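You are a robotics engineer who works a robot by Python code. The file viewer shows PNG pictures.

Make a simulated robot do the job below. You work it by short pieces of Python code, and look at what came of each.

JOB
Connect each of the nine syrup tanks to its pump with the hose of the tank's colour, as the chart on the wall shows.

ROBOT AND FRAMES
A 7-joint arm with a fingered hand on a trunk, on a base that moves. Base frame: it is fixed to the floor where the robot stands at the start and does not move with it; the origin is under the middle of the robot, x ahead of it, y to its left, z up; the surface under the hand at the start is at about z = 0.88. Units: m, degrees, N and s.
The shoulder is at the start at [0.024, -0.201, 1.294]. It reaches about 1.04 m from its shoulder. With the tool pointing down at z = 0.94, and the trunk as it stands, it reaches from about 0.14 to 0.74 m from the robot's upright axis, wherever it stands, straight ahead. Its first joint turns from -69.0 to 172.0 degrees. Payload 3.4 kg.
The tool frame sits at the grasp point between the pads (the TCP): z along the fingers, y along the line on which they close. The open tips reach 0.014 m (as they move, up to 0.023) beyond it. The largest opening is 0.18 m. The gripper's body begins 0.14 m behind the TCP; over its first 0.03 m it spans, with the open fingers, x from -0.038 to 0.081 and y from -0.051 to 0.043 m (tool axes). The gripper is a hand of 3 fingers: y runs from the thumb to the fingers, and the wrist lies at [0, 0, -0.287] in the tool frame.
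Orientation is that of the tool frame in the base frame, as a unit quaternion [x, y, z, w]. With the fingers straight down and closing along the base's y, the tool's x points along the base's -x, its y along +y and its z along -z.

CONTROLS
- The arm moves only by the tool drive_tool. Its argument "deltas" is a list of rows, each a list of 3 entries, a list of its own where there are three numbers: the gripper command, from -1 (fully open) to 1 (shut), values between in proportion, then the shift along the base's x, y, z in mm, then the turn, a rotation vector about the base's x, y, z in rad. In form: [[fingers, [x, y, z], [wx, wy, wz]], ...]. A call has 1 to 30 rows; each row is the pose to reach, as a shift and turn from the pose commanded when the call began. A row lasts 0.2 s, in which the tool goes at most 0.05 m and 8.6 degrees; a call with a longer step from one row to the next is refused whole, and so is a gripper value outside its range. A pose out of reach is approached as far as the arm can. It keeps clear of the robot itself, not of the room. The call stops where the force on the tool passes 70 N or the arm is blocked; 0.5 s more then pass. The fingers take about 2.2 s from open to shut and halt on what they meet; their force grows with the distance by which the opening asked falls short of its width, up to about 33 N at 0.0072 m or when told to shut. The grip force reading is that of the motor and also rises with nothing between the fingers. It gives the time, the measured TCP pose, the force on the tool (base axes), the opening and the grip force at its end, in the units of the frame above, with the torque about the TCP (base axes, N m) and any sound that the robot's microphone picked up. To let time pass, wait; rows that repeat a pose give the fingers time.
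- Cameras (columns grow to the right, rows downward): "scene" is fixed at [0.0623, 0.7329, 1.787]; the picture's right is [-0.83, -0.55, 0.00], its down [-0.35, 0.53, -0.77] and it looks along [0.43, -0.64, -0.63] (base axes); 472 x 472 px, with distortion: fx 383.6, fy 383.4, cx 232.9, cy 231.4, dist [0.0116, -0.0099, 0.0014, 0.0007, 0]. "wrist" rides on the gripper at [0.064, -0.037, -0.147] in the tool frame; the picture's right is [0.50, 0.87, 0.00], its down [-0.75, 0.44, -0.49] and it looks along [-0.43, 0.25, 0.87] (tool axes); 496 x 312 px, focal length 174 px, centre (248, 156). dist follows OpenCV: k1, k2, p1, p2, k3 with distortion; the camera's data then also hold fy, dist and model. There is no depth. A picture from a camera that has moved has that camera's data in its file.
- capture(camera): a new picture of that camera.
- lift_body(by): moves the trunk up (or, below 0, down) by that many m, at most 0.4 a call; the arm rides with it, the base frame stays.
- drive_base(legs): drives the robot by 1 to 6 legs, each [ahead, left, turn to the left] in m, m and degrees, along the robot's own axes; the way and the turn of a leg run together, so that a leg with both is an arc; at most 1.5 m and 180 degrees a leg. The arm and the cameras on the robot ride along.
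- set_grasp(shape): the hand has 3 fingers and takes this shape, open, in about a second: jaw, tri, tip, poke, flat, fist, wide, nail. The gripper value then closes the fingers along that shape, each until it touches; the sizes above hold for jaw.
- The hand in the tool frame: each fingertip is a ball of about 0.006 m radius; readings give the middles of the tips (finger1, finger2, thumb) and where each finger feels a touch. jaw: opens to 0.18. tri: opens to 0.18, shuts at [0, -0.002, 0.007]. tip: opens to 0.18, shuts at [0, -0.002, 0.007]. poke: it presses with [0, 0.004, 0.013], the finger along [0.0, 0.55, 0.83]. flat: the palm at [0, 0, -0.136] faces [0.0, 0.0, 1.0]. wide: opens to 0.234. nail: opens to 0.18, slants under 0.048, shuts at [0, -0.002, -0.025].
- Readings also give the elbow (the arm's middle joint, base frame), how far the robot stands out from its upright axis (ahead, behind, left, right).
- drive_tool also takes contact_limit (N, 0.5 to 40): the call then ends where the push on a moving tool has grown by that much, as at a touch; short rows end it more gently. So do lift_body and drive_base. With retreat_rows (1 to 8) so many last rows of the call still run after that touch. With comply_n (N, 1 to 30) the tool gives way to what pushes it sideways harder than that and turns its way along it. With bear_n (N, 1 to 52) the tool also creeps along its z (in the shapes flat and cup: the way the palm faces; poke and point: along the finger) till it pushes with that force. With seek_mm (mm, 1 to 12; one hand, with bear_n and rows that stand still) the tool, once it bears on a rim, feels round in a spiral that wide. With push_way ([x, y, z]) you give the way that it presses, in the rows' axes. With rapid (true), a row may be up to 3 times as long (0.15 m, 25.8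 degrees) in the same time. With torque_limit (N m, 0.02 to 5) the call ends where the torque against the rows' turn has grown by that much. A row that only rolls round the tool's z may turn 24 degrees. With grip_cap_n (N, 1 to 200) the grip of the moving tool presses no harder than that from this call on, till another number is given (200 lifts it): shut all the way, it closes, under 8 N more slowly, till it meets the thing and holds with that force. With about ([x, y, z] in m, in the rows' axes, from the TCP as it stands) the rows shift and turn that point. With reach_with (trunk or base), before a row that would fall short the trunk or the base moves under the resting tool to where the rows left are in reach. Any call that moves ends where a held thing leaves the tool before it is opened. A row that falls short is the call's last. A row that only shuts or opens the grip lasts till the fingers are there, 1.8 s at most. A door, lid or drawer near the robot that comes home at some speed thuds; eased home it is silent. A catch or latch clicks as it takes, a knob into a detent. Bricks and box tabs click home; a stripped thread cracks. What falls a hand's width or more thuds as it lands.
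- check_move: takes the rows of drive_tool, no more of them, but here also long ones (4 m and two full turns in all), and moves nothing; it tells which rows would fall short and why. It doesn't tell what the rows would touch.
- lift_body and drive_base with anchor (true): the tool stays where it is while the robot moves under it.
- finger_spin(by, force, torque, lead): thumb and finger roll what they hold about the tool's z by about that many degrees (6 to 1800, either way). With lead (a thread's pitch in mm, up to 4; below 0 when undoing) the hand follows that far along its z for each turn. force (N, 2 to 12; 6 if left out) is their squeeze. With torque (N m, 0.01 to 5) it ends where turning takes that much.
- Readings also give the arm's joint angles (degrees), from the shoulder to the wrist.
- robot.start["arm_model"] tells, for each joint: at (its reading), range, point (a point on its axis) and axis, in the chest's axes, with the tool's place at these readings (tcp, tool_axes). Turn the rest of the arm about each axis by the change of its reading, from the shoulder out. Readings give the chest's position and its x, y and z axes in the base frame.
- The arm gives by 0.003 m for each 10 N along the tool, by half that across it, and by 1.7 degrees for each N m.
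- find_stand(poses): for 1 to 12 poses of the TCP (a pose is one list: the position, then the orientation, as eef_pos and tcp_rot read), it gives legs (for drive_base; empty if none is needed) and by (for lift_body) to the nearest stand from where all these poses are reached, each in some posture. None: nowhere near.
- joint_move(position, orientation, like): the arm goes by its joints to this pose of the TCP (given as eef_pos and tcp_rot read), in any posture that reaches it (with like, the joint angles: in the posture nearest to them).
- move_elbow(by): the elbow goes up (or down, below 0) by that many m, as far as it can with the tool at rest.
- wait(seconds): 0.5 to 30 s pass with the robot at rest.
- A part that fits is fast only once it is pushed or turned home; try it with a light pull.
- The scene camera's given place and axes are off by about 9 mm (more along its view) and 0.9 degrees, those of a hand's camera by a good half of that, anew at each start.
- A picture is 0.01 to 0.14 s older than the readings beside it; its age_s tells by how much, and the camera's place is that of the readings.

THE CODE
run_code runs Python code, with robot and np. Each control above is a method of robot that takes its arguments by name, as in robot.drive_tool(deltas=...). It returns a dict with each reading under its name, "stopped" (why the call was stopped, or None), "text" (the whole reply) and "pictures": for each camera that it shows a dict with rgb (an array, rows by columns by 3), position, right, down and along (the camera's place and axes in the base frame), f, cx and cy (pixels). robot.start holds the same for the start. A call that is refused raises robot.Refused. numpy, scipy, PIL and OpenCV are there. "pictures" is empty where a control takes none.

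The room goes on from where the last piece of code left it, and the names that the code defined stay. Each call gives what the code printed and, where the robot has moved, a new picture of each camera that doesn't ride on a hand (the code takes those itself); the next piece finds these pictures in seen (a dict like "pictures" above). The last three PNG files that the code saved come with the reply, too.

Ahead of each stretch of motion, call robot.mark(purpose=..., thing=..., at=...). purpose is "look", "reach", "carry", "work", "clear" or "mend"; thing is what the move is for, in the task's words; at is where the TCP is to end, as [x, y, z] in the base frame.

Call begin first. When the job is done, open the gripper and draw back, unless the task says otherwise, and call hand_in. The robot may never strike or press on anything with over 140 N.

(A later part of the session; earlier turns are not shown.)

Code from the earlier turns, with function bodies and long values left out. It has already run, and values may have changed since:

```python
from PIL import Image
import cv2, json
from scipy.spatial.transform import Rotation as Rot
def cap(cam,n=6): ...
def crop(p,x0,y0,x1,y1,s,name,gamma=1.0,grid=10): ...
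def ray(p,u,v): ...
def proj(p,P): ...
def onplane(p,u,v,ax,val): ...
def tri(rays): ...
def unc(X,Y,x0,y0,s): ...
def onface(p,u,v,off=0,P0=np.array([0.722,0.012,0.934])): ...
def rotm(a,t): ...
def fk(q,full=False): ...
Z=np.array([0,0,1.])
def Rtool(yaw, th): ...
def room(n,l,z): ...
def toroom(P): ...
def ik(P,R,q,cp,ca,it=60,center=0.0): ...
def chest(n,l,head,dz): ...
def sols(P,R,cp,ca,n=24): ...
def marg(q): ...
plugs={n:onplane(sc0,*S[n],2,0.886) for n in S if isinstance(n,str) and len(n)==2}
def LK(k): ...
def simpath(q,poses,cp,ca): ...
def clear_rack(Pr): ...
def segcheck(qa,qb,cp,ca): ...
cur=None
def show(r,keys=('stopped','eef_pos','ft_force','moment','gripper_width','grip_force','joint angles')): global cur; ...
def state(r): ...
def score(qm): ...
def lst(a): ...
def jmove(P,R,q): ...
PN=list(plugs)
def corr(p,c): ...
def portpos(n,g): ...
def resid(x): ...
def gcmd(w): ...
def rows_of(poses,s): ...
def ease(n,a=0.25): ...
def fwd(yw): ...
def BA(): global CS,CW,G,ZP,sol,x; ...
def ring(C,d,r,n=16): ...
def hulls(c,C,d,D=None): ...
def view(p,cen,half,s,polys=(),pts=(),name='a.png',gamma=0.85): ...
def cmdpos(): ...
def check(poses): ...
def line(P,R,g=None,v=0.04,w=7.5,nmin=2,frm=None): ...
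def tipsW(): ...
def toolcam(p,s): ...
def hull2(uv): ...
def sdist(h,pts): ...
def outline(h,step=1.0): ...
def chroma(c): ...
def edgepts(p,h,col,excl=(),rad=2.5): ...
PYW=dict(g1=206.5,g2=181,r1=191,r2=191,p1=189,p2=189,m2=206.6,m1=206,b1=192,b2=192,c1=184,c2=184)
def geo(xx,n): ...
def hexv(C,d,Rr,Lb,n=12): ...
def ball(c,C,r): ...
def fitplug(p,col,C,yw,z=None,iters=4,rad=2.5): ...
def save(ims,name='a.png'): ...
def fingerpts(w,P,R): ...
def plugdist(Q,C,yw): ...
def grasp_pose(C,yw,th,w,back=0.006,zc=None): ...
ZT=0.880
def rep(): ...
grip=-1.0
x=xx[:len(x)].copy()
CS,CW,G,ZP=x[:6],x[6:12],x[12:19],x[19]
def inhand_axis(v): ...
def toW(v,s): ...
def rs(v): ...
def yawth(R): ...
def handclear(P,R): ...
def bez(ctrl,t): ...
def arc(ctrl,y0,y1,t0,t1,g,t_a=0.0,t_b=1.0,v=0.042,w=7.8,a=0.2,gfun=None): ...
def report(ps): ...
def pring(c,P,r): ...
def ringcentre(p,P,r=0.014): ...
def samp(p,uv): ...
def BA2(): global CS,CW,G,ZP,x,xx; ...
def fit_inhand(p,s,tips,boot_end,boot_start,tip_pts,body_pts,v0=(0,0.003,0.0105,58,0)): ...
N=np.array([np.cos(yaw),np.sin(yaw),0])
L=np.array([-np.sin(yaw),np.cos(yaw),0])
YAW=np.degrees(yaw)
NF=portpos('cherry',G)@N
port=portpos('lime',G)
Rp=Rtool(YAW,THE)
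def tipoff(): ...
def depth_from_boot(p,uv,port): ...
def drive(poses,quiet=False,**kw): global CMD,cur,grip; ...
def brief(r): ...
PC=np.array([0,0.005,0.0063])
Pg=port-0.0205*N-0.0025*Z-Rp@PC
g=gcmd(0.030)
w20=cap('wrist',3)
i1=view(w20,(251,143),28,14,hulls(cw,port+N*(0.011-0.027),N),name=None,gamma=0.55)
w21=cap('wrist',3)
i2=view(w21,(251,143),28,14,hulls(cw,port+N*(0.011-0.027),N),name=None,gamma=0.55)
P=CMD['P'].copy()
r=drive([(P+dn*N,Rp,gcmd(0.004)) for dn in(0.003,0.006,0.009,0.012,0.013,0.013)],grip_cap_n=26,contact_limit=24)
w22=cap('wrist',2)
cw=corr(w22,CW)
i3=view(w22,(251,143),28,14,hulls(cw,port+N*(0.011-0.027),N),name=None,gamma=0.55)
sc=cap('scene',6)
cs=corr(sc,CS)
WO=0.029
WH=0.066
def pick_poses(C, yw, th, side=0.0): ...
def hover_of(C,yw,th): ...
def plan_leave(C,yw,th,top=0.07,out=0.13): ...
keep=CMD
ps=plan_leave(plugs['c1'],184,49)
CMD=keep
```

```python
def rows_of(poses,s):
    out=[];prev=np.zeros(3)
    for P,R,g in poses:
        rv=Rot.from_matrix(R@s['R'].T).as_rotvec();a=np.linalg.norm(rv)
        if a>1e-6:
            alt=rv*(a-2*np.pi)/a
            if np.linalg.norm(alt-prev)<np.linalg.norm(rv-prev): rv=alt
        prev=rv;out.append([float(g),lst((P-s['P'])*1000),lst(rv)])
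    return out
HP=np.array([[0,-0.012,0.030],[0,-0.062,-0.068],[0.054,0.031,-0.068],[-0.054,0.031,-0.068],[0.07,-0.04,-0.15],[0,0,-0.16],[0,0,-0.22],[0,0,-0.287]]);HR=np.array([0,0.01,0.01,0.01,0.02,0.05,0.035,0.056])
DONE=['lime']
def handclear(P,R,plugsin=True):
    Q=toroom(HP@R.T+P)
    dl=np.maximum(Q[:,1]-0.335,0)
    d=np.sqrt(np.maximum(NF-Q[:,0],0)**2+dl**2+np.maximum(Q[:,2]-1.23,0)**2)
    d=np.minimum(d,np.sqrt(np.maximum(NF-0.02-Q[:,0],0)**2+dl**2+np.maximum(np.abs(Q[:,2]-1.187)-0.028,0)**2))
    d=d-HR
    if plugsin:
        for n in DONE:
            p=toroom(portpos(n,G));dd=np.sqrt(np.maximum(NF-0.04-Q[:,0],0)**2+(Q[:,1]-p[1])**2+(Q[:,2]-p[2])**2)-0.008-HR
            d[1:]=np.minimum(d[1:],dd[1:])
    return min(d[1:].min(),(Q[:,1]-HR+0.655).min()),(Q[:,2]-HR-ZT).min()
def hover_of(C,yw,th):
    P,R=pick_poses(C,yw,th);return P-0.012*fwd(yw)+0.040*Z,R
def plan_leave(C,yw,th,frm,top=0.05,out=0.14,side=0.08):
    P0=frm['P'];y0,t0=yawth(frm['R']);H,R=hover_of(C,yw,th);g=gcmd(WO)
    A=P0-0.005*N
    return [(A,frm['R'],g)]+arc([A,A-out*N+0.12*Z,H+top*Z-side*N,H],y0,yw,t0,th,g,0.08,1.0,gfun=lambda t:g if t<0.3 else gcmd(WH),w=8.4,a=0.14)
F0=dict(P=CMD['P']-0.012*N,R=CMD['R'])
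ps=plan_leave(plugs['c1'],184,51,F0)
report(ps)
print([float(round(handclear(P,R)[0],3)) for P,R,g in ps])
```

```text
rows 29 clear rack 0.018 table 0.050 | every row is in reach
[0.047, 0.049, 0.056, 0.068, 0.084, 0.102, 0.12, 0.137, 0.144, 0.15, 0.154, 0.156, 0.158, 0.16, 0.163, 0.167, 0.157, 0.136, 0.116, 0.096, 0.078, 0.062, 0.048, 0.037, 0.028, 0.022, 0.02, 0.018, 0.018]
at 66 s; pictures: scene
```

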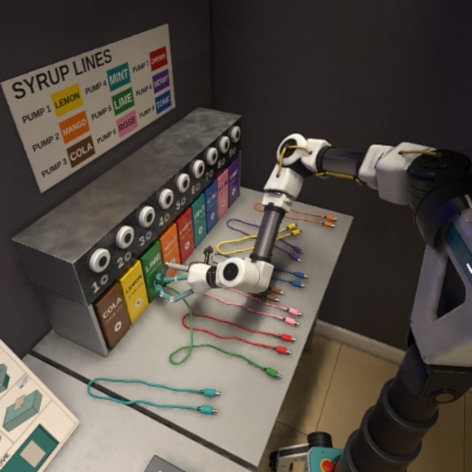

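```python
def release(name,P0=None):
    P0=CMD['P'] if P0 is None else P0;R=CMD['R'];g=gcmd(WO)
    E=P0-0.035*N+0.018*Z
    robot.mark(purpose='clear',thing=name,at=lst(E))
    pre=[] if P0 is CMD['P'] else [(P0,R,grip)]
    return drive(pre+[(P0-0.004*N,R,g),(P0-0.010*N+0.001*Z,R,g),(P0-0.022*N+0.008*Z,R,g),(E,R,g)])
def plan_reach(C,yw,th,frm=None,top=0.05,out=0.11,side=0.08,up=0.11):
    frm=frm or CMD;A=frm['P'];y0,t0=yawth(frm['R']);H,R=hover_of(C,yw,th);g=gcmd(WO)
    return arc([A,A-out*N+up*Z,H+top*Z-side*N,H],y0,yw,t0,th,g,0.0,1.0,gfun=lambda t:g if t<0.25 else gcmd(WH),w=8.4,a=0.14)
def run(ps,**kw):
    for i in range(0,len(ps),30):
        r=drive(ps[i:i+30],**kw)
        if r['stopped']: break
    return r
release('green hose plug in the lime tank',F0['P'])
w=cap('wrist',2);cw=corr(w,CW);i0=view(w,proj(cw,port-0.015*N)[0],30,9,hulls(cw,port+N*(0.011-0.027),N),name=None,gamma=0.6)
ps=plan_reach(plugs['c1'],184,51);report(ps)
robot.mark(purpose='reach',thing='brown cola hose plug',at=lst(plugs['c1']))
r=run(ps)
w=cap('wrist',4);a=fitplug(w,'c',plugs['c1'],184);b=fitplug(w,'c',plugs['c2'],184);print(a[:3],b[:3],plugs['c1']);save([i0,a[3],b[3]])
crop(w,0,0,496,312,2.5,'b.png',0.8,grid=20);
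```

```text
t=68.0 room [0.65   0.0836 0.9629] err [ 0.7 -2.  -0.2] F [-0.2  0.1  0. ] w 0.0296 gf 0.1 q [  69   55 -123  116  -10  -80  -54] elb [ 0.39 -0.23  1.29]  
rows 26 clear rack 0.018 table 0.050 | every row is in reach
t=73.9 room [ 0.4033 -0.082   0.9391] err [ 1.   0.1 -0.8] F [-0.   0.5  0.7] w 0.0672 gf 0.0 q [  84   62 -118   90  127  -91   44] elb [ 0.39 -0.25  1.36]  
(array([ 0.3896, -0.0218,  0.8881]), np.float64(186.10745613719942), 45) (array([0.3853, 0.0118, 0.8881]), np.float64(191.2728800088854), 19) [ 0.3932 -0.0211  0.8881]
at 74 s; pictures: scene, a.png, b.png
```

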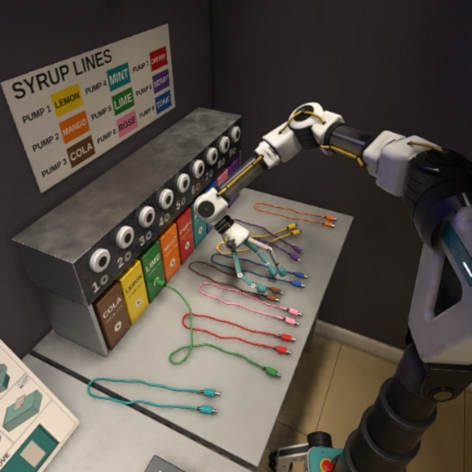

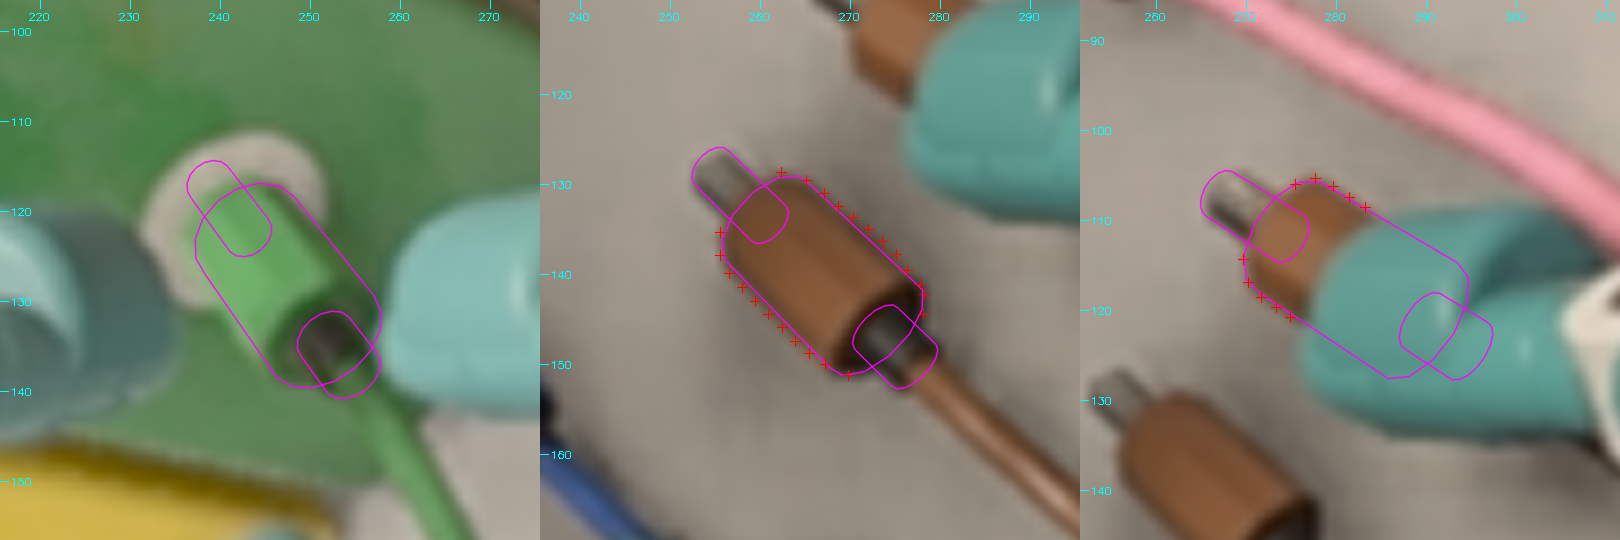

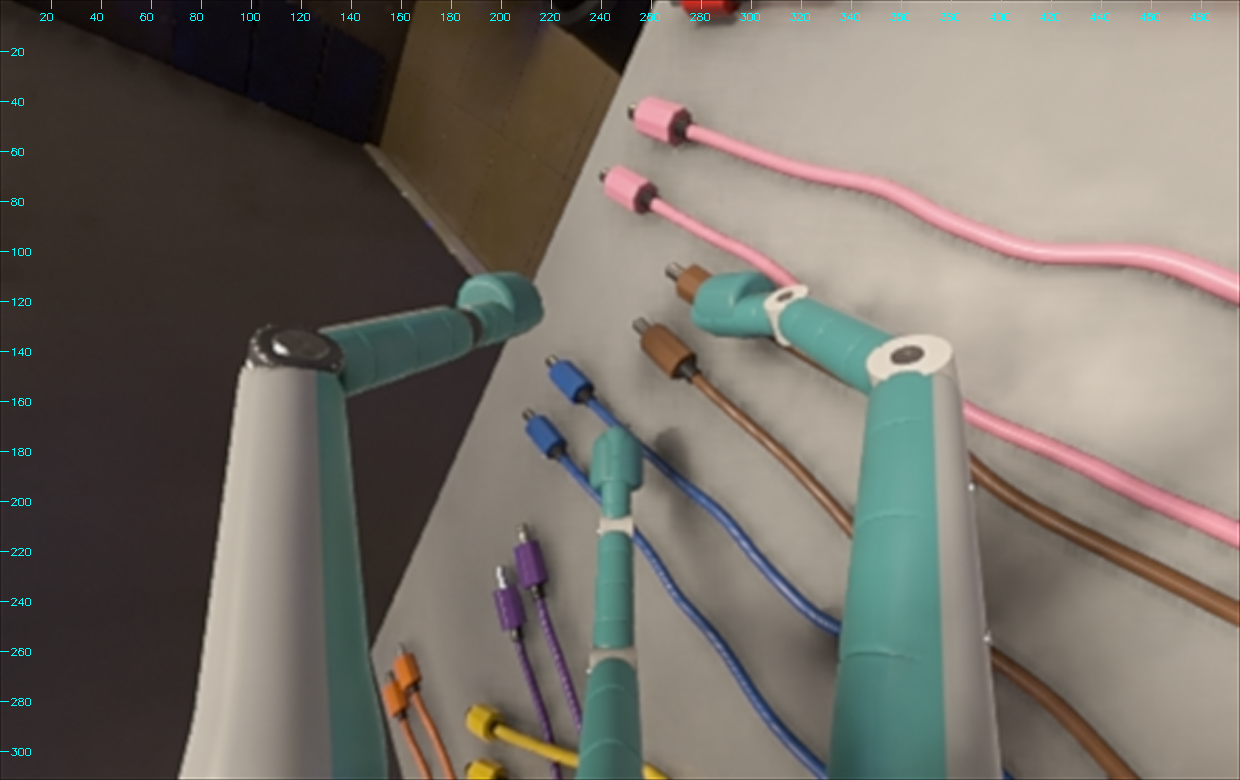

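```python
def plan_pick(C,yw,th,side=0.0,slide=0.014,press=0.007):
    P,R=pick_poses(C,yw,th,side);f=fwd(yw);g=gcmd(WO);H=CMD['P'];B=P-slide*f
    ps=[(H+(B+0.004*Z-H)*t,R,g) for t in(0.15,0.45,0.75,0.93,1.0)]
    if slide>0.004: ps+=[(P-0.5*slide*f+0.002*Z,R,g)]
    ps+=[(P+0.0005*Z,R,g),(P-0.003*Z,R,g)]
    E=P-press*Z
    ps+=[(P-(press-0.0015)*Z,R,gcmd(0.021)),(E,R,gcmd(0.015)),(E,R,gcmd(0.015))]
    return ps
TIP0=np.array([0,-0.0135,0.0315]);TH0=54.0
def plan_carry(frm,name,lift=0.2,stand=0.028,th=None,tip=None,c1=0.0,c2=0.14,h2=None,l2=0.0,ta=0.08):
    th=TH0 if th is None else th;tip=TIP0 if tip is None else tip
    port=portpos(name,G);Rp=Rtool(YAW,th);Pe=port-stand*N-Rp@tip
    y0,t0=yawth(frm['R']);P0=frm['P'];g=gcmd(0.015)
    h2=(ZT+lift+0.03-Pe[2] if isinstance(name,str) else 0.02) if h2 is None else h2
    first=[(P0+0.004*Z,frm['R'],g)]
    return first+arc([P0+0.004*Z,P0+(lift+0.03)*Z+c1*N,Pe-c2*N+h2*Z+l2*L,Pe],y0,360+YAW,t0,th,g,ta,0.98,w=8.4,v=0.046,a=0.15)
def held(r):
    t=r.get('touch');return t is not None and all(u is not None for u in t) and 0.012<r['gripper_width']<0.025
def precheck(pick,carry):
    cl=np.array([handclear(P,R) for P,R,g in pick+carry])
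    sub=[pick[-1]]+carry[1:][-29:]
    print('pick rows',len(pick),'carry rows',len(carry),'clear %.3f %.3f'%tuple(cl.min(0)),'|',check(sub).split('\nfingertips')[0])
    return 'every row' in check(sub) and cl[:,0].min()>0.008
def look_port(name,n=2):
    global wP,sP,rP
    wP=cap('wrist',n);sP=state(cur);rP=cur;port=portpos(name,G);cw=corr(wP,CW)
    rc=ringcentre(wP,port,0.014 if isinstance(name,str) else RPUMP);print('ring',rc)
    th=yawth(sP['R'])[1];v=np.r_[TIP0-0.027*inhand_axis([0,0,0,th,0])[1],th,0];C,d=toW(v,sP)
    save([view(wP,(251,143),22,18,name=None,gamma=0.55),view(wP,(240,130),36,11,hulls(cw,C,d)+[pring(cw,port,0.0042),pring(cw,port,0.014)],name=None,gamma=0.6)])
    return rc
RPUMP=0.012
def go(pick,carry,thing,name):
    r=drive(pick,grip_cap_n=8);print('      W',tipsW()[:,2].round(4))
    if r['stopped'] or not held(r): print('NOT HELD');return False
    robot.mark(purpose='carry',thing=thing,at=lst(carry[-1][0]))
    r=run(carry)
    return r['stopped'] is None
pick=plan_pick(a[0],a[1],51,side=-0.0015);carry=plan_carry(dict(P=pick[-1][0],R=pick[-1][1]),'cola')
if precheck(pick,carry):
    if go(pick,carry,'brown hose plug to the cola tank','cola'): rc=look_port('cola')
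    else: view(cap('wrist',2),(255,140),50,10,gamma=0.6)
```

```text
pick rows 11 carry rows 30 clear 0.018 0.003 | every row is in reach
t=76.3 room [ 0.3868 -0.0784  0.8946] err [-0.1  1.2  1.7] F [ 1.9 -0.2  5.5] w 0.0202 gf 7.8 q [  79   58 -119   88  126  -86   41] elb [ 0.4  -0.24  1.34]  
      touch [[0.0079, 0.0031, 0.0058], [-0.0079, 0.0057, 0.006], [0.0, -0.0078, 0.0075]] tips [[0.0116, 0.0033, 0.0061], [-0.0129, 0.0059, 0.0059], [0.0003, -0.0119, 0.0048]]
      W [0.8883 0.8862 0.9009]
t=80.5 room [0.4772 0.1169 1.0688] err [0.9 0.3 0.7] F [-0.5 -0.  -0.1] w 0.0145 gf 0.0 q [ 102   15 -125  104  106 -108   12] elb [0.45 0.04 1.45] STOP stopped in row 19: the held thing left the tool; the commanded pose is now  HEARD thud
at 81 s; pictures: scene, a.png
```

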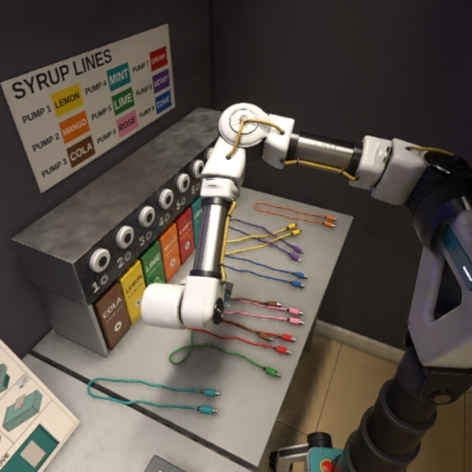

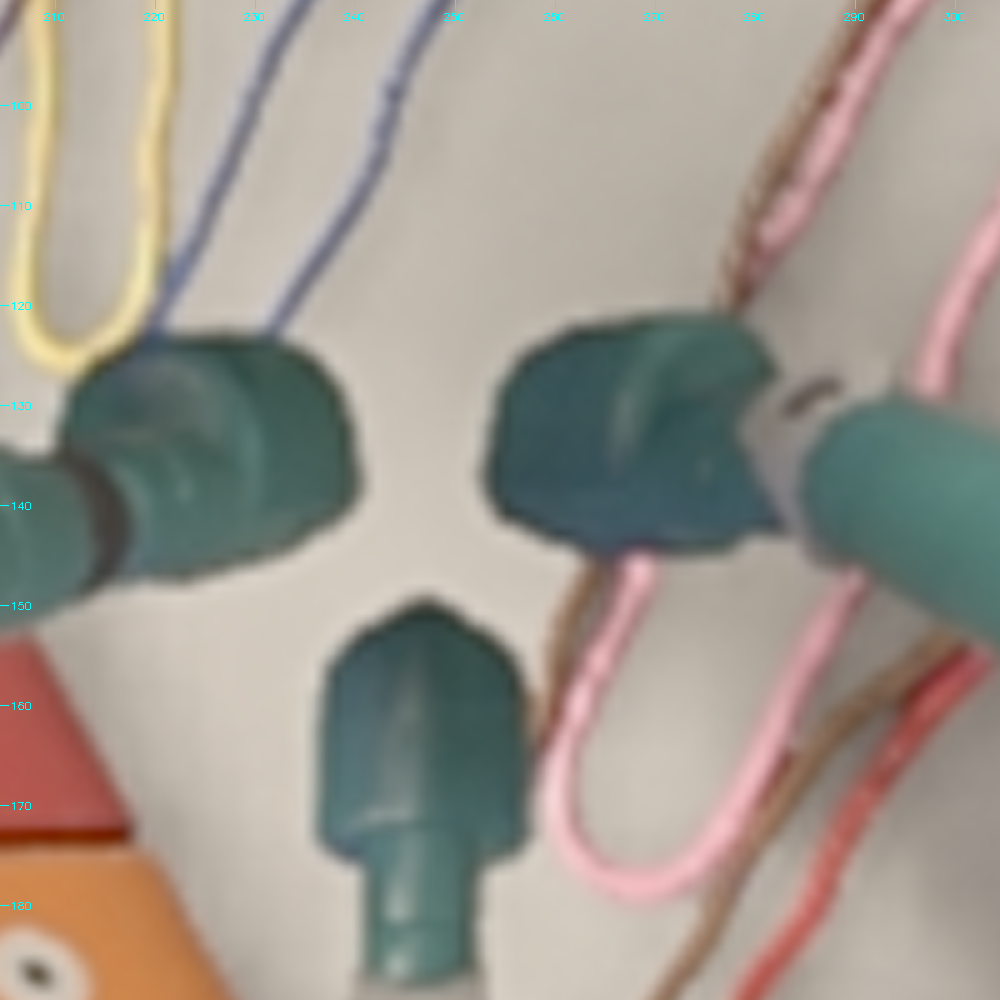

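```python
w=cap('wrist',4);sc=cap('scene',6);wD=w
crop(w,150,0,496,312,3.5,'a.png',0.8,grid=20);crop(sc,150,230,350,430,5,'b.png',0.9);
```

```text
at 81 s; pictures: a.png, b.png
```

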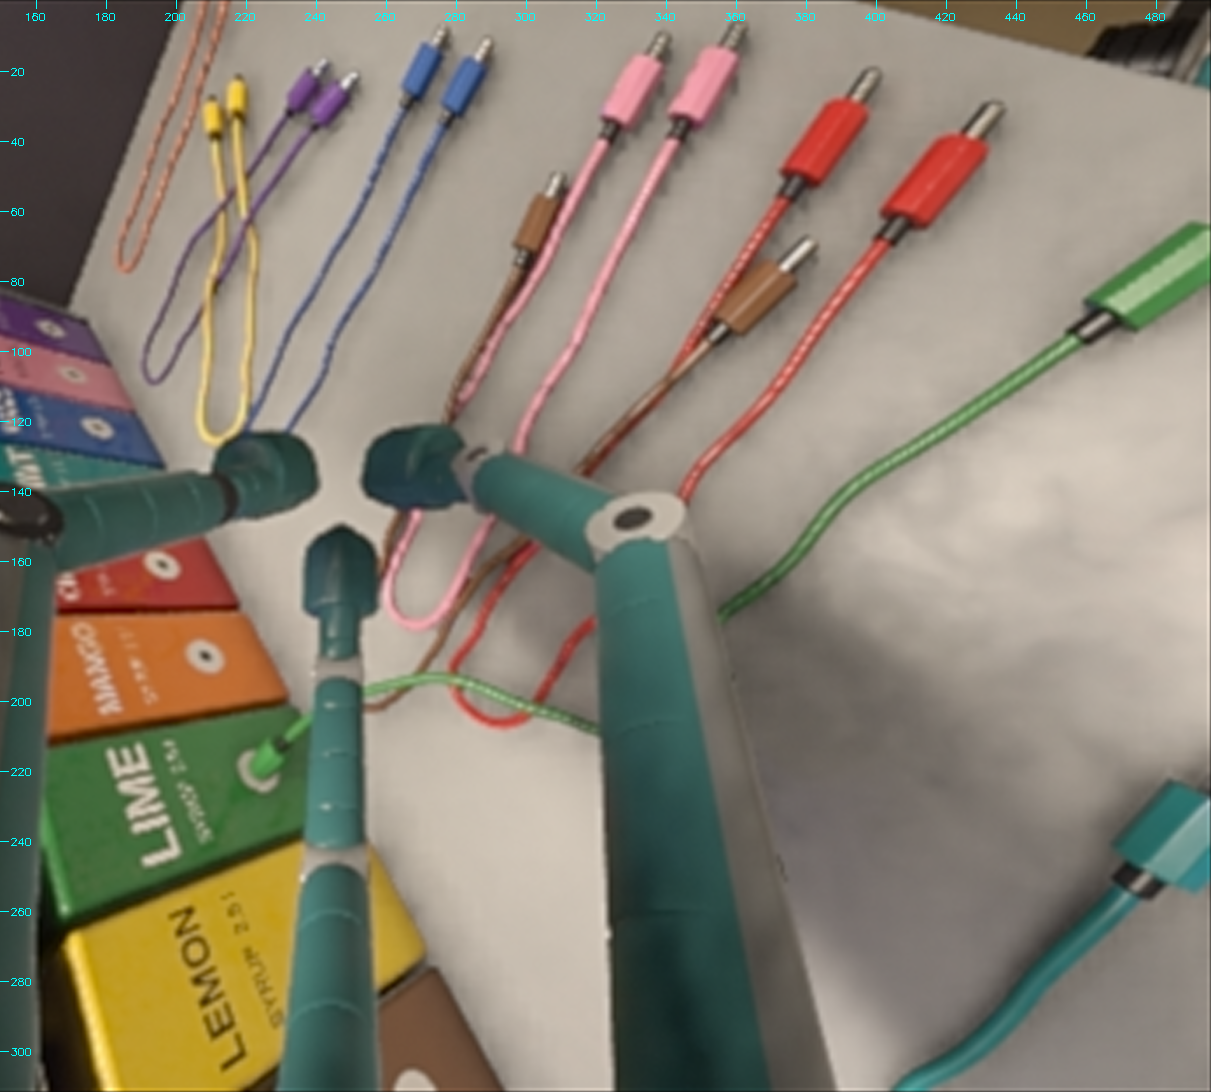

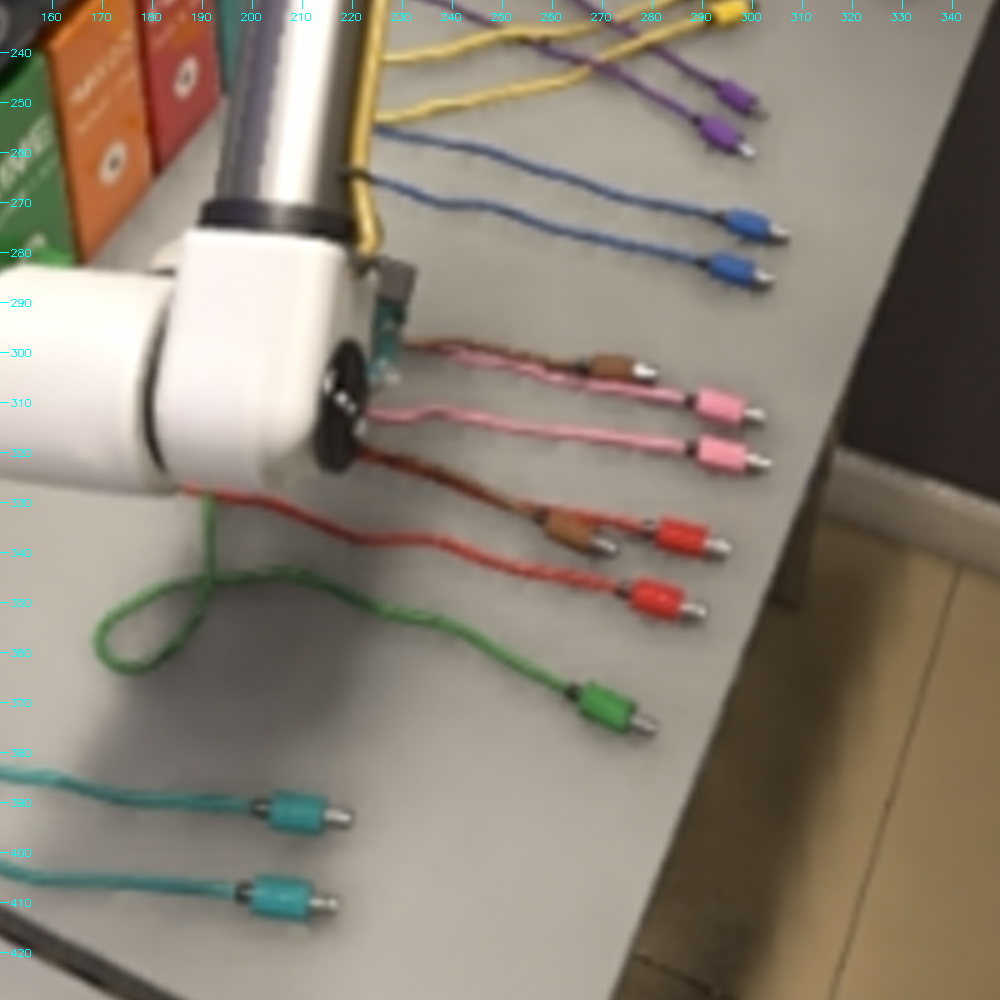

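```python
def ortho(p,n0,n1,l0,l1,res=0.0005,z=0.885,gamma=0.8,marks=(),lines=(),name='a.png',tick=0.02):
    # rows: n from n1 (top) to n0; cols: l from l1 (left) to l0
    c=corr(p,CW if 'dist' not in p else CS)
    ns=np.arange(n1,n0,-res);ls=np.arange(l1,l0,-res);A,B=np.meshgrid(ns,ls,indexing='ij')
    Pw=A[...,None]*N+B[...,None]*L+z*Z;uv=proj(c,Pw.reshape(-1,3)).reshape(A.shape+(2,)).astype(np.float32)
    uv[((Pw-c['position'])@c['along'])<0.02]=-10
    im=cv2.remap((255*(p['rgb']/255)**gamma).astype(np.float32),uv[...,0],uv[...,1],cv2.INTER_CUBIC);im=np.clip(im,0,255).astype(np.uint8).copy()
    f=lambda P:(int(round((l1-P@L)/res)),int(round((n1-P@N)/res)))
    for v in np.arange(np.ceil(l0/tick),l1/tick)*tick:
        X=int((l1-v)/res);cv2.line(im,(X,0),(X,8),(0,0,255),1);cv2.putText(im,'%d'%round(v*1000),(X-12,20),0,0.35,(0,0,255),1)
    for v in np.arange(np.ceil(n0/tick),n1/tick)*tick:
        Y=int((n1-v)/res);cv2.line(im,(0,Y),(8,Y),(0,0,255),1);cv2.putText(im,'%d'%round(v*1000),(10,Y+4),0,0.35,(0,0,255),1)
    for P,r in marks: cv2.circle(im,f(P),int(r/res),(255,0,255),1,cv2.LINE_AA)
    for A_,B_ in lines: cv2.line(im,f(A_),f(B_),(255,0,255),1,cv2.LINE_AA)
    if name: Image.fromarray(im).save(name)
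    return im
def seed(p,uv,uv2):
    c=corr(p,CW if 'dist' not in p else CS);C=onplane(c,*uv,2,ZP);d=onplane(c,*uv2,2,ZP)-C;return C,np.degrees(np.arctan2(d[1],d[0]))%360
def finger_marks(C,yw,th,side=0.0,w=0.029):
    P,R=pick_poses(C,yw,th,side);Q=fingerpts(w,P,R);return [(Q[i],0.0063) for i in(0,7,14,19,40,47,54,59)]
a=fitplug(w,'c',*seed(w,unc(757,297,150,0,3.5),unc(812,243,150,0,3.5)));b=fitplug(w,'c',*seed(w,unc(537,222,150,0,3.5),unc(560,176,150,0,3.5)))
print(a[:3],b[:3],toroom(a[0]),toroom(b[0]))
ortho(w,0.24,0.72,-0.20,0.26,marks=finger_marks(a[0],a[1],51));save([a[3],b[3]],'b.png')
```

```text
(array([0.3354, 0.1444, 0.8881]), np.float64(184.69772434074463), 26) (array([0.3741, 0.028 , 0.8881]), np.float64(204.37464761008272), 17) [0.3535 0.0917 0.8881] [ 0.374  -0.0292  0.8881]
at 81 s; pictures: a.png, b.png
```

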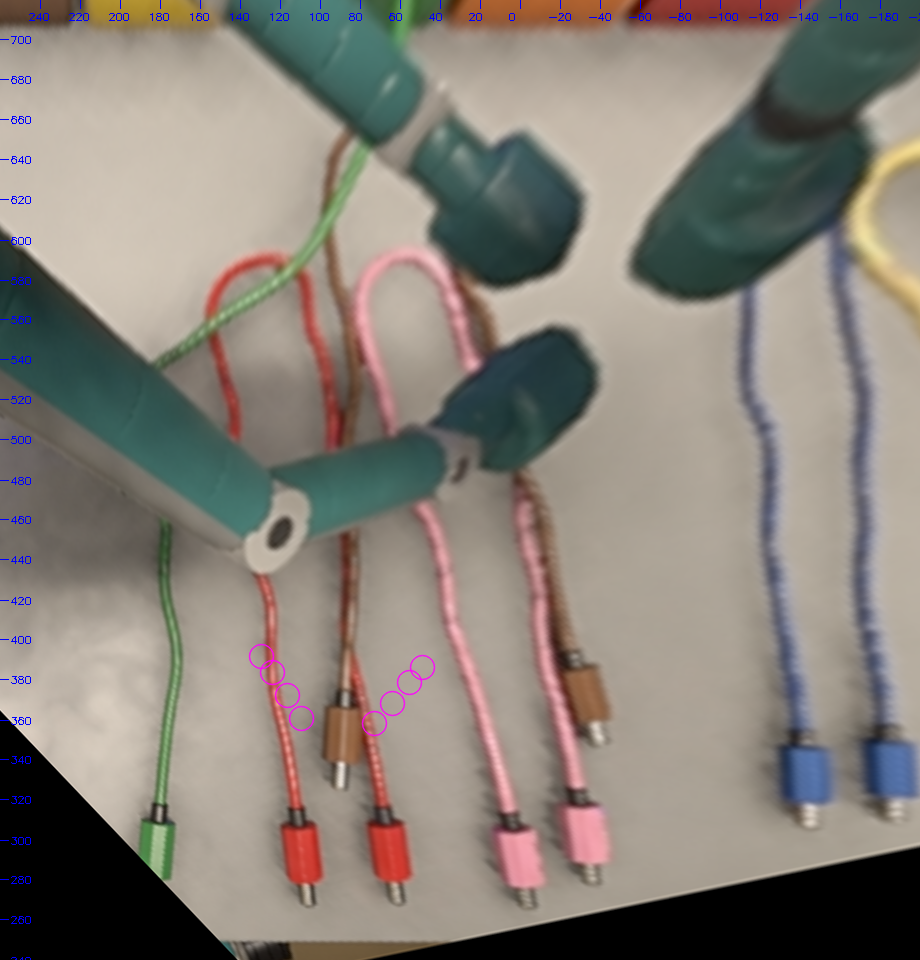

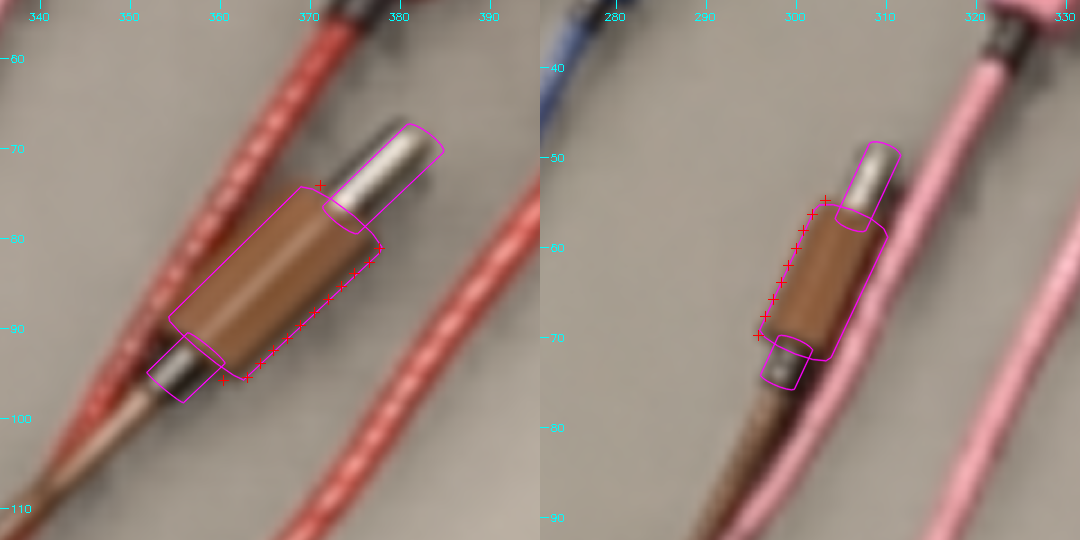

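```python
plugs['c1'],PYW['c1']=a[0],a[1];plugs['c2'],PYW['c2']=b[0],b[1]
H,R=hover_of(b[0],b[1],54);A=CMD['P'];y0,t0=yawth(CMD['R'])
ps=arc([A,A-0.06*N-0.03*L,H+0.05*Z-0.03*N,H],y0,b[1],t0,54,gcmd(WH),w=8.4,a=0.2);report(ps)
robot.mark(purpose='mend',thing='brown cola hose plug',at=lst(b[0]))
r=run(ps)
w=cap('wrist',4);b=fitplug(w,'c',b[0],b[1]);print(b[:3],toroom(b[0]))
ortho(w,0.28,0.52,-0.16,0.08,res=0.0003,marks=finger_marks(b[0],b[1],54));save([b[3]],'b.png')
```

```text
rows 12 clear rack 0.033 table 0.052 | every row is in reach
t=83.5 room [ 0.3909 -0.023   0.9393] err [-0.1  1.4 -0.6] F [-0.1 -0.2  0.1] w 0.0656 gf 0.1 q [  87   45 -126   90  127  -92   40] elb [ 0.44 -0.16  1.36]  
(array([0.3743, 0.0288, 0.8881]), np.float64(205.0648108527019), 23) [ 0.3744 -0.0285  0.8881]
at 84 s; pictures: scene, a.png, b.png
```

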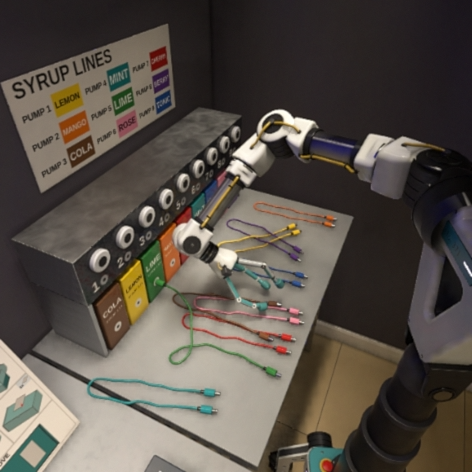

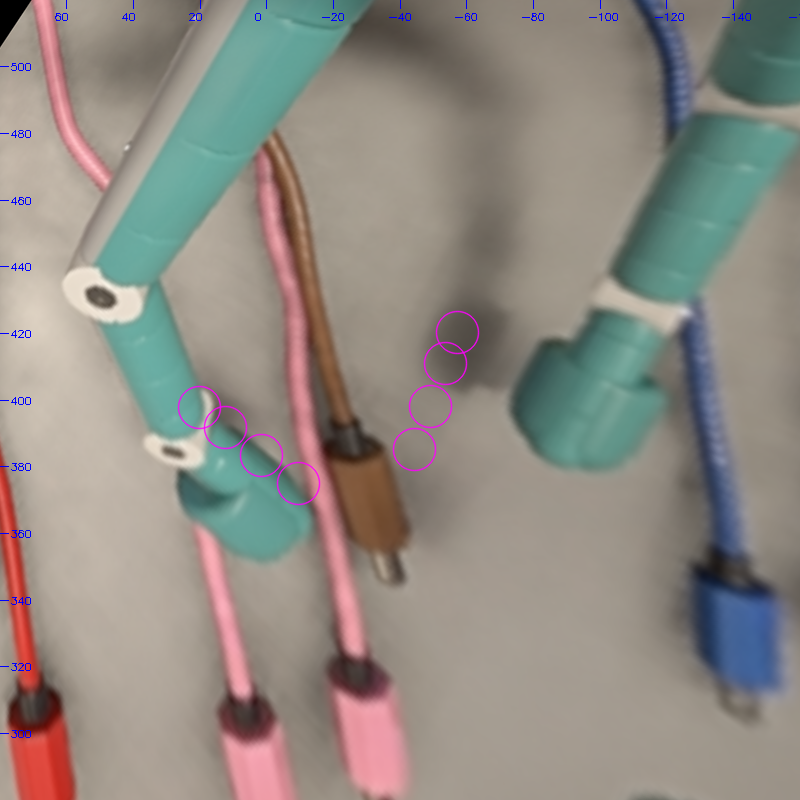

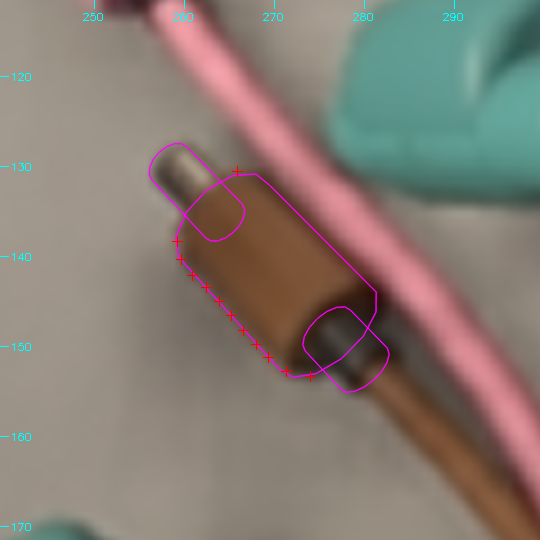

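```python
def plan_sweep(C,yw,th,dist,dyaw,h=0.008):
    P,R=pick_poses(C,yw,th,0.0);g=gcmd(WO);H=CMD['P'];B=P+h*Z
    ps=[(H+(B-H)*t,R,g) for t in(0.15,0.45,0.8,1.0)]
    C2=C+dist*fwd(yw+90+dyaw/2);P2,R2=pick_poses(C2,yw+dyaw,th,0.0)
    ps+=line(P2+(h-0.002)*Z,R2,g,v=0.010,frm=dict(P=B,R=R))
    return ps,C2,yw+dyaw
ps,C2,y2=plan_sweep(b[0],b[1],54,0.042,6)
r=drive(ps)
w=cap('wrist',3);b=fitplug(w,'c',C2-0.003*fwd(y2+90),y2,rad=4);print(b[:3],toroom(b[0]),toroom(C2))
ortho(w,0.28,0.52,-0.16,0.08,res=0.0003,marks=finger_marks(b[0],b[1],54));save([b[3]],'b.png')
```

```text
t=86.1 room [ 0.3928 -0.0652  0.906 ] err [-0.6  0.8  0.1] F [-0.6  1.  -0.4] w 0.0282 gf 0.0 q [  82   46 -124   89  119  -94   34] elb [ 0.43 -0.17  1.34]  
(array([ 0.393 , -0.0059,  0.8881]), np.float64(219.57228275843946), 36) [ 0.3875 -0.0656  0.8881] [ 0.3883 -0.0681  0.8881]
at 86 s; pictures: scene, a.png, b.png
```

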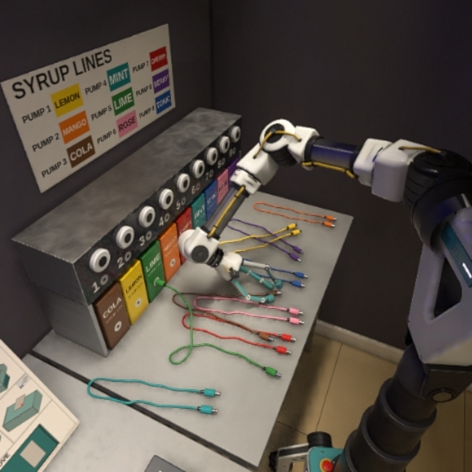

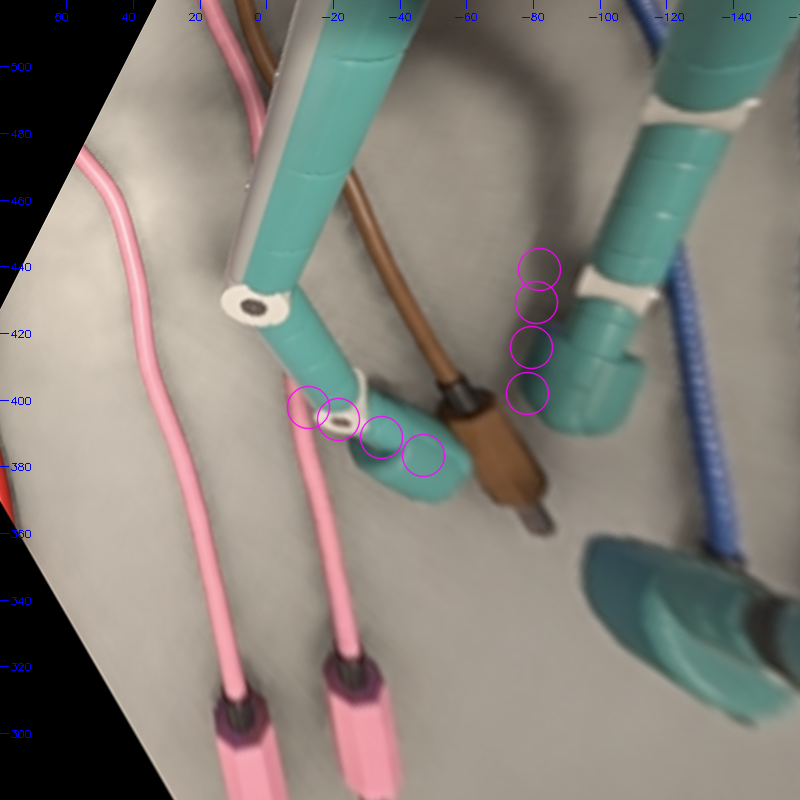

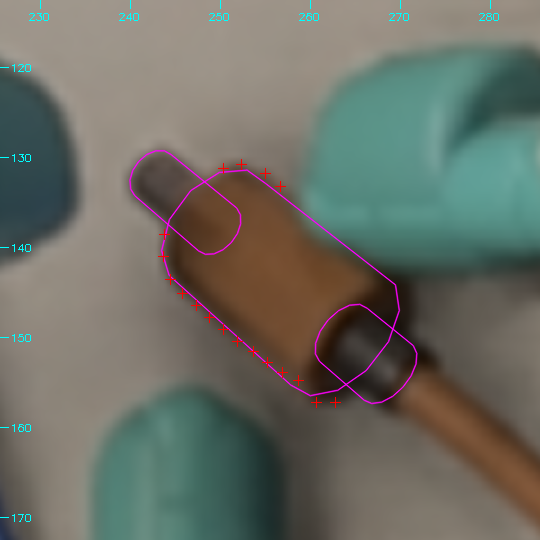

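```python
th=55;y3=b[1]+3;C3=b[0]+0.012*fwd(b[1]+92)
P,R=pick_poses(C3,y3,th);g=gcmd(WO);lat=fwd(y3+90)
ps=line(P+0.004*lat+0.005*Z,R,g,v=0.008)+[(P+0.002*lat+0.002*Z,R,g),(P+0.001*lat-0.002*Z,R,g),(P+0.001*lat-0.006*Z,R,g),(P+0.001*lat-0.007*Z,R,g)]
r=drive(ps);print(tipsW()[:,2])
w=cap('wrist',2);b=fitplug(w,'c',C3,y3);print(b[:3],(tipsW()[:2].mean(0)-b[0])@fwd(b[1]),(tipsW()[:2].mean(0)-b[0])@lat)
E=P+0.001*lat-0.010*Z
r=drive([(E,R,1.0),(E,R,1.0),(E,R,1.0)],grip_cap_n=12);print(tipsW()[:,2],r.get('mean force'))
i1=view(cap('wrist',1),(251,143),27,10,name=None,gamma=0.55)
if held(r):
    robot.mark(purpose='carry',thing='brown hose plug to the cola tank',at=lst(portpos('cola',G)-0.05*N))
    r=drive([(E+dz*Z,R,1.0) for dz in(0.005,0.013,0.025,0.037,0.045)]);print(tipsW()[:,2])
    i2=view(cap('wrist',1),(251,143),27,10,name=None,gamma=0.55);save([b[3],i1,i2])
```

```text
t=88.1 room [ 0.4017 -0.0714  0.8954] err [2.3 1.8 2.5] F [2.5 0.4 9.9] w 0.0287 gf 0.0 q [  81   42 -125   89  113  -96   30] elb [ 0.44 -0.15  1.33]  
      touch [[0.0233, 0.0145, 0.0068], [-0.0242, 0.0149, 0.0072], None] tips [[0.0169, 0.0061, 0.006], [-0.018, 0.0062, 0.0082], [-0.0003, -0.0208, 0.0072]]
[0.8868 0.8857 0.9083]
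(array([ 0.4004, -0.0171,  0.8881]), np.float64(222.1899842753735), 37) -0.008332103681338255 9.06233143836263e-05
t=89.4 room [ 0.3992 -0.0715  0.8926] err [-0.2  1.8  2.7] F [-0.5  0.3  9.9] w 0.0173 gf 11.8 q [  80   42 -125   88  113  -96   29] elb [ 0.44 -0.14  1.32]  
      touch [[0.0092, 0.0022, 0.0059], [-0.0077, 0.0022, 0.0064], [0.0, -0.0105, 0.0082]] tips [[0.0124, 0.0014, 0.0058], [-0.0124, 0.002, 0.0056], [0.0003, -0.013, 0.0057]]
[0.888  0.8879 0.9   ] [0.64, 1.26, 10.15]
t=91.0 room [ 0.3984 -0.0725  0.9348] err [-1.   0.8 -0.1] F [ 0.7 -0.4  0.2] w 0.0149 gf 12.2 q [  86   45 -125   95  115  -98   32] elb [ 0.43 -0.16  1.35]  
      touch [[0.0087, 0.0031, 0.0063], [-0.0081, 0.0028, 0.0065], [0.0007, -0.0053, 0.0072]] tips [[0.0118, 0.0025, 0.0059], [-0.0126, 0.0028, 0.0067], [0.0008, -0.0097, 0.0059]]
[0.9293 0.9288 0.9393]
at 91 s; pictures: scene, a.png
```

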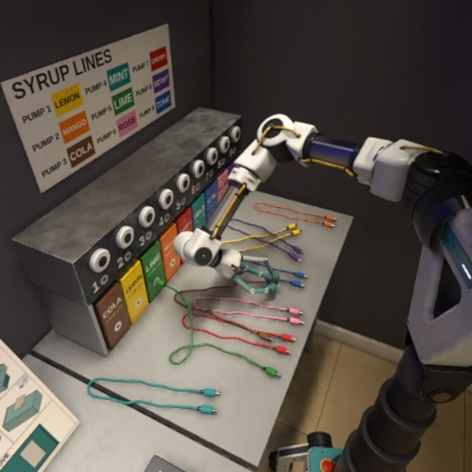

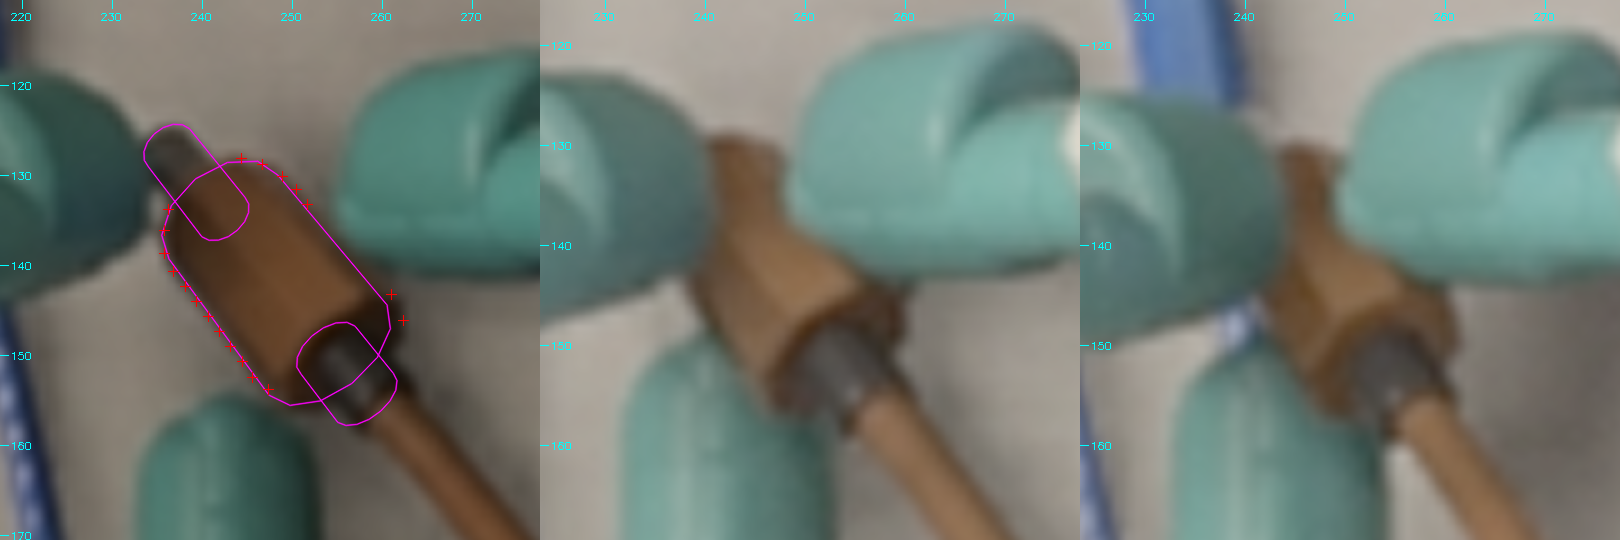

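```python
TIP0=np.array([0,-0.0105,0.034]);TH0=59
def plan_carry(frm,name,lift=0.11,stand=0.028,th=None,tip=None,c1=0.02,c2=0.13,h2=None,l2=0.0,ta=0.05,first=True):
    th=TH0 if th is None else th;tip=TIP0 if tip is None else tip
    port=portpos(name,G);Rp=Rtool(YAW,th);Pe=port-stand*N-Rp@tip
    y0,t0=yawth(frm['R']);P0=frm['P'];g=1.0
    h2=(ZT+lift+0.03-Pe[2] if isinstance(name,str) else 0.0) if h2 is None else h2
    pre=[(P0+0.005*Z,frm['R'],g)] if first else [];A=P0+0.005*Z*first
    return pre+arc([A,np.r_[P0[:2],ZT+lift+0.04]+c1*N,Pe-c2*N+h2*Z+l2*L,Pe],y0,360+YAW,t0,th,g,ta,0.98,w=8.4,v=0.046,a=0.15)
ps=plan_carry(CMD,'cola',first=False,ta=0.0);report(ps)
r=run(ps,grip_cap_n=15);print(tipsW()[:,2])
if not r['stopped']: rc=look_port('cola')
```

```text
rows 21 clear rack 0.055 table 0.050 | every row is in reach
t=98.6 room [0.6439 0.2654 0.9489] err [-1.4  0.2  0. ] F [-0.1 -0.4  0.5] w 0.0137 gf 14.7 q [  86   20 -141  105   17  -84  -36] elb [0.46 0.   1.34]  
      touch [[0.009, 0.0045, 0.0058], [-0.0088, 0.0048, 0.0059], [0.0001, -0.0036, 0.0068]] tips [[0.0131, 0.0041, 0.0066], [-0.0105, 0.0048, 0.0064], [0.0001, -0.0075, 0.0057]]
[0.9419 0.9415 0.9524]
ring (array([229.0005, 114.0771]), array([-0.6669,  0.3069]), np.float64(-0.022994601866924383), 1.0, np.float64(0.13734878733515724))
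at 99 s; pictures: scene, a.png
```

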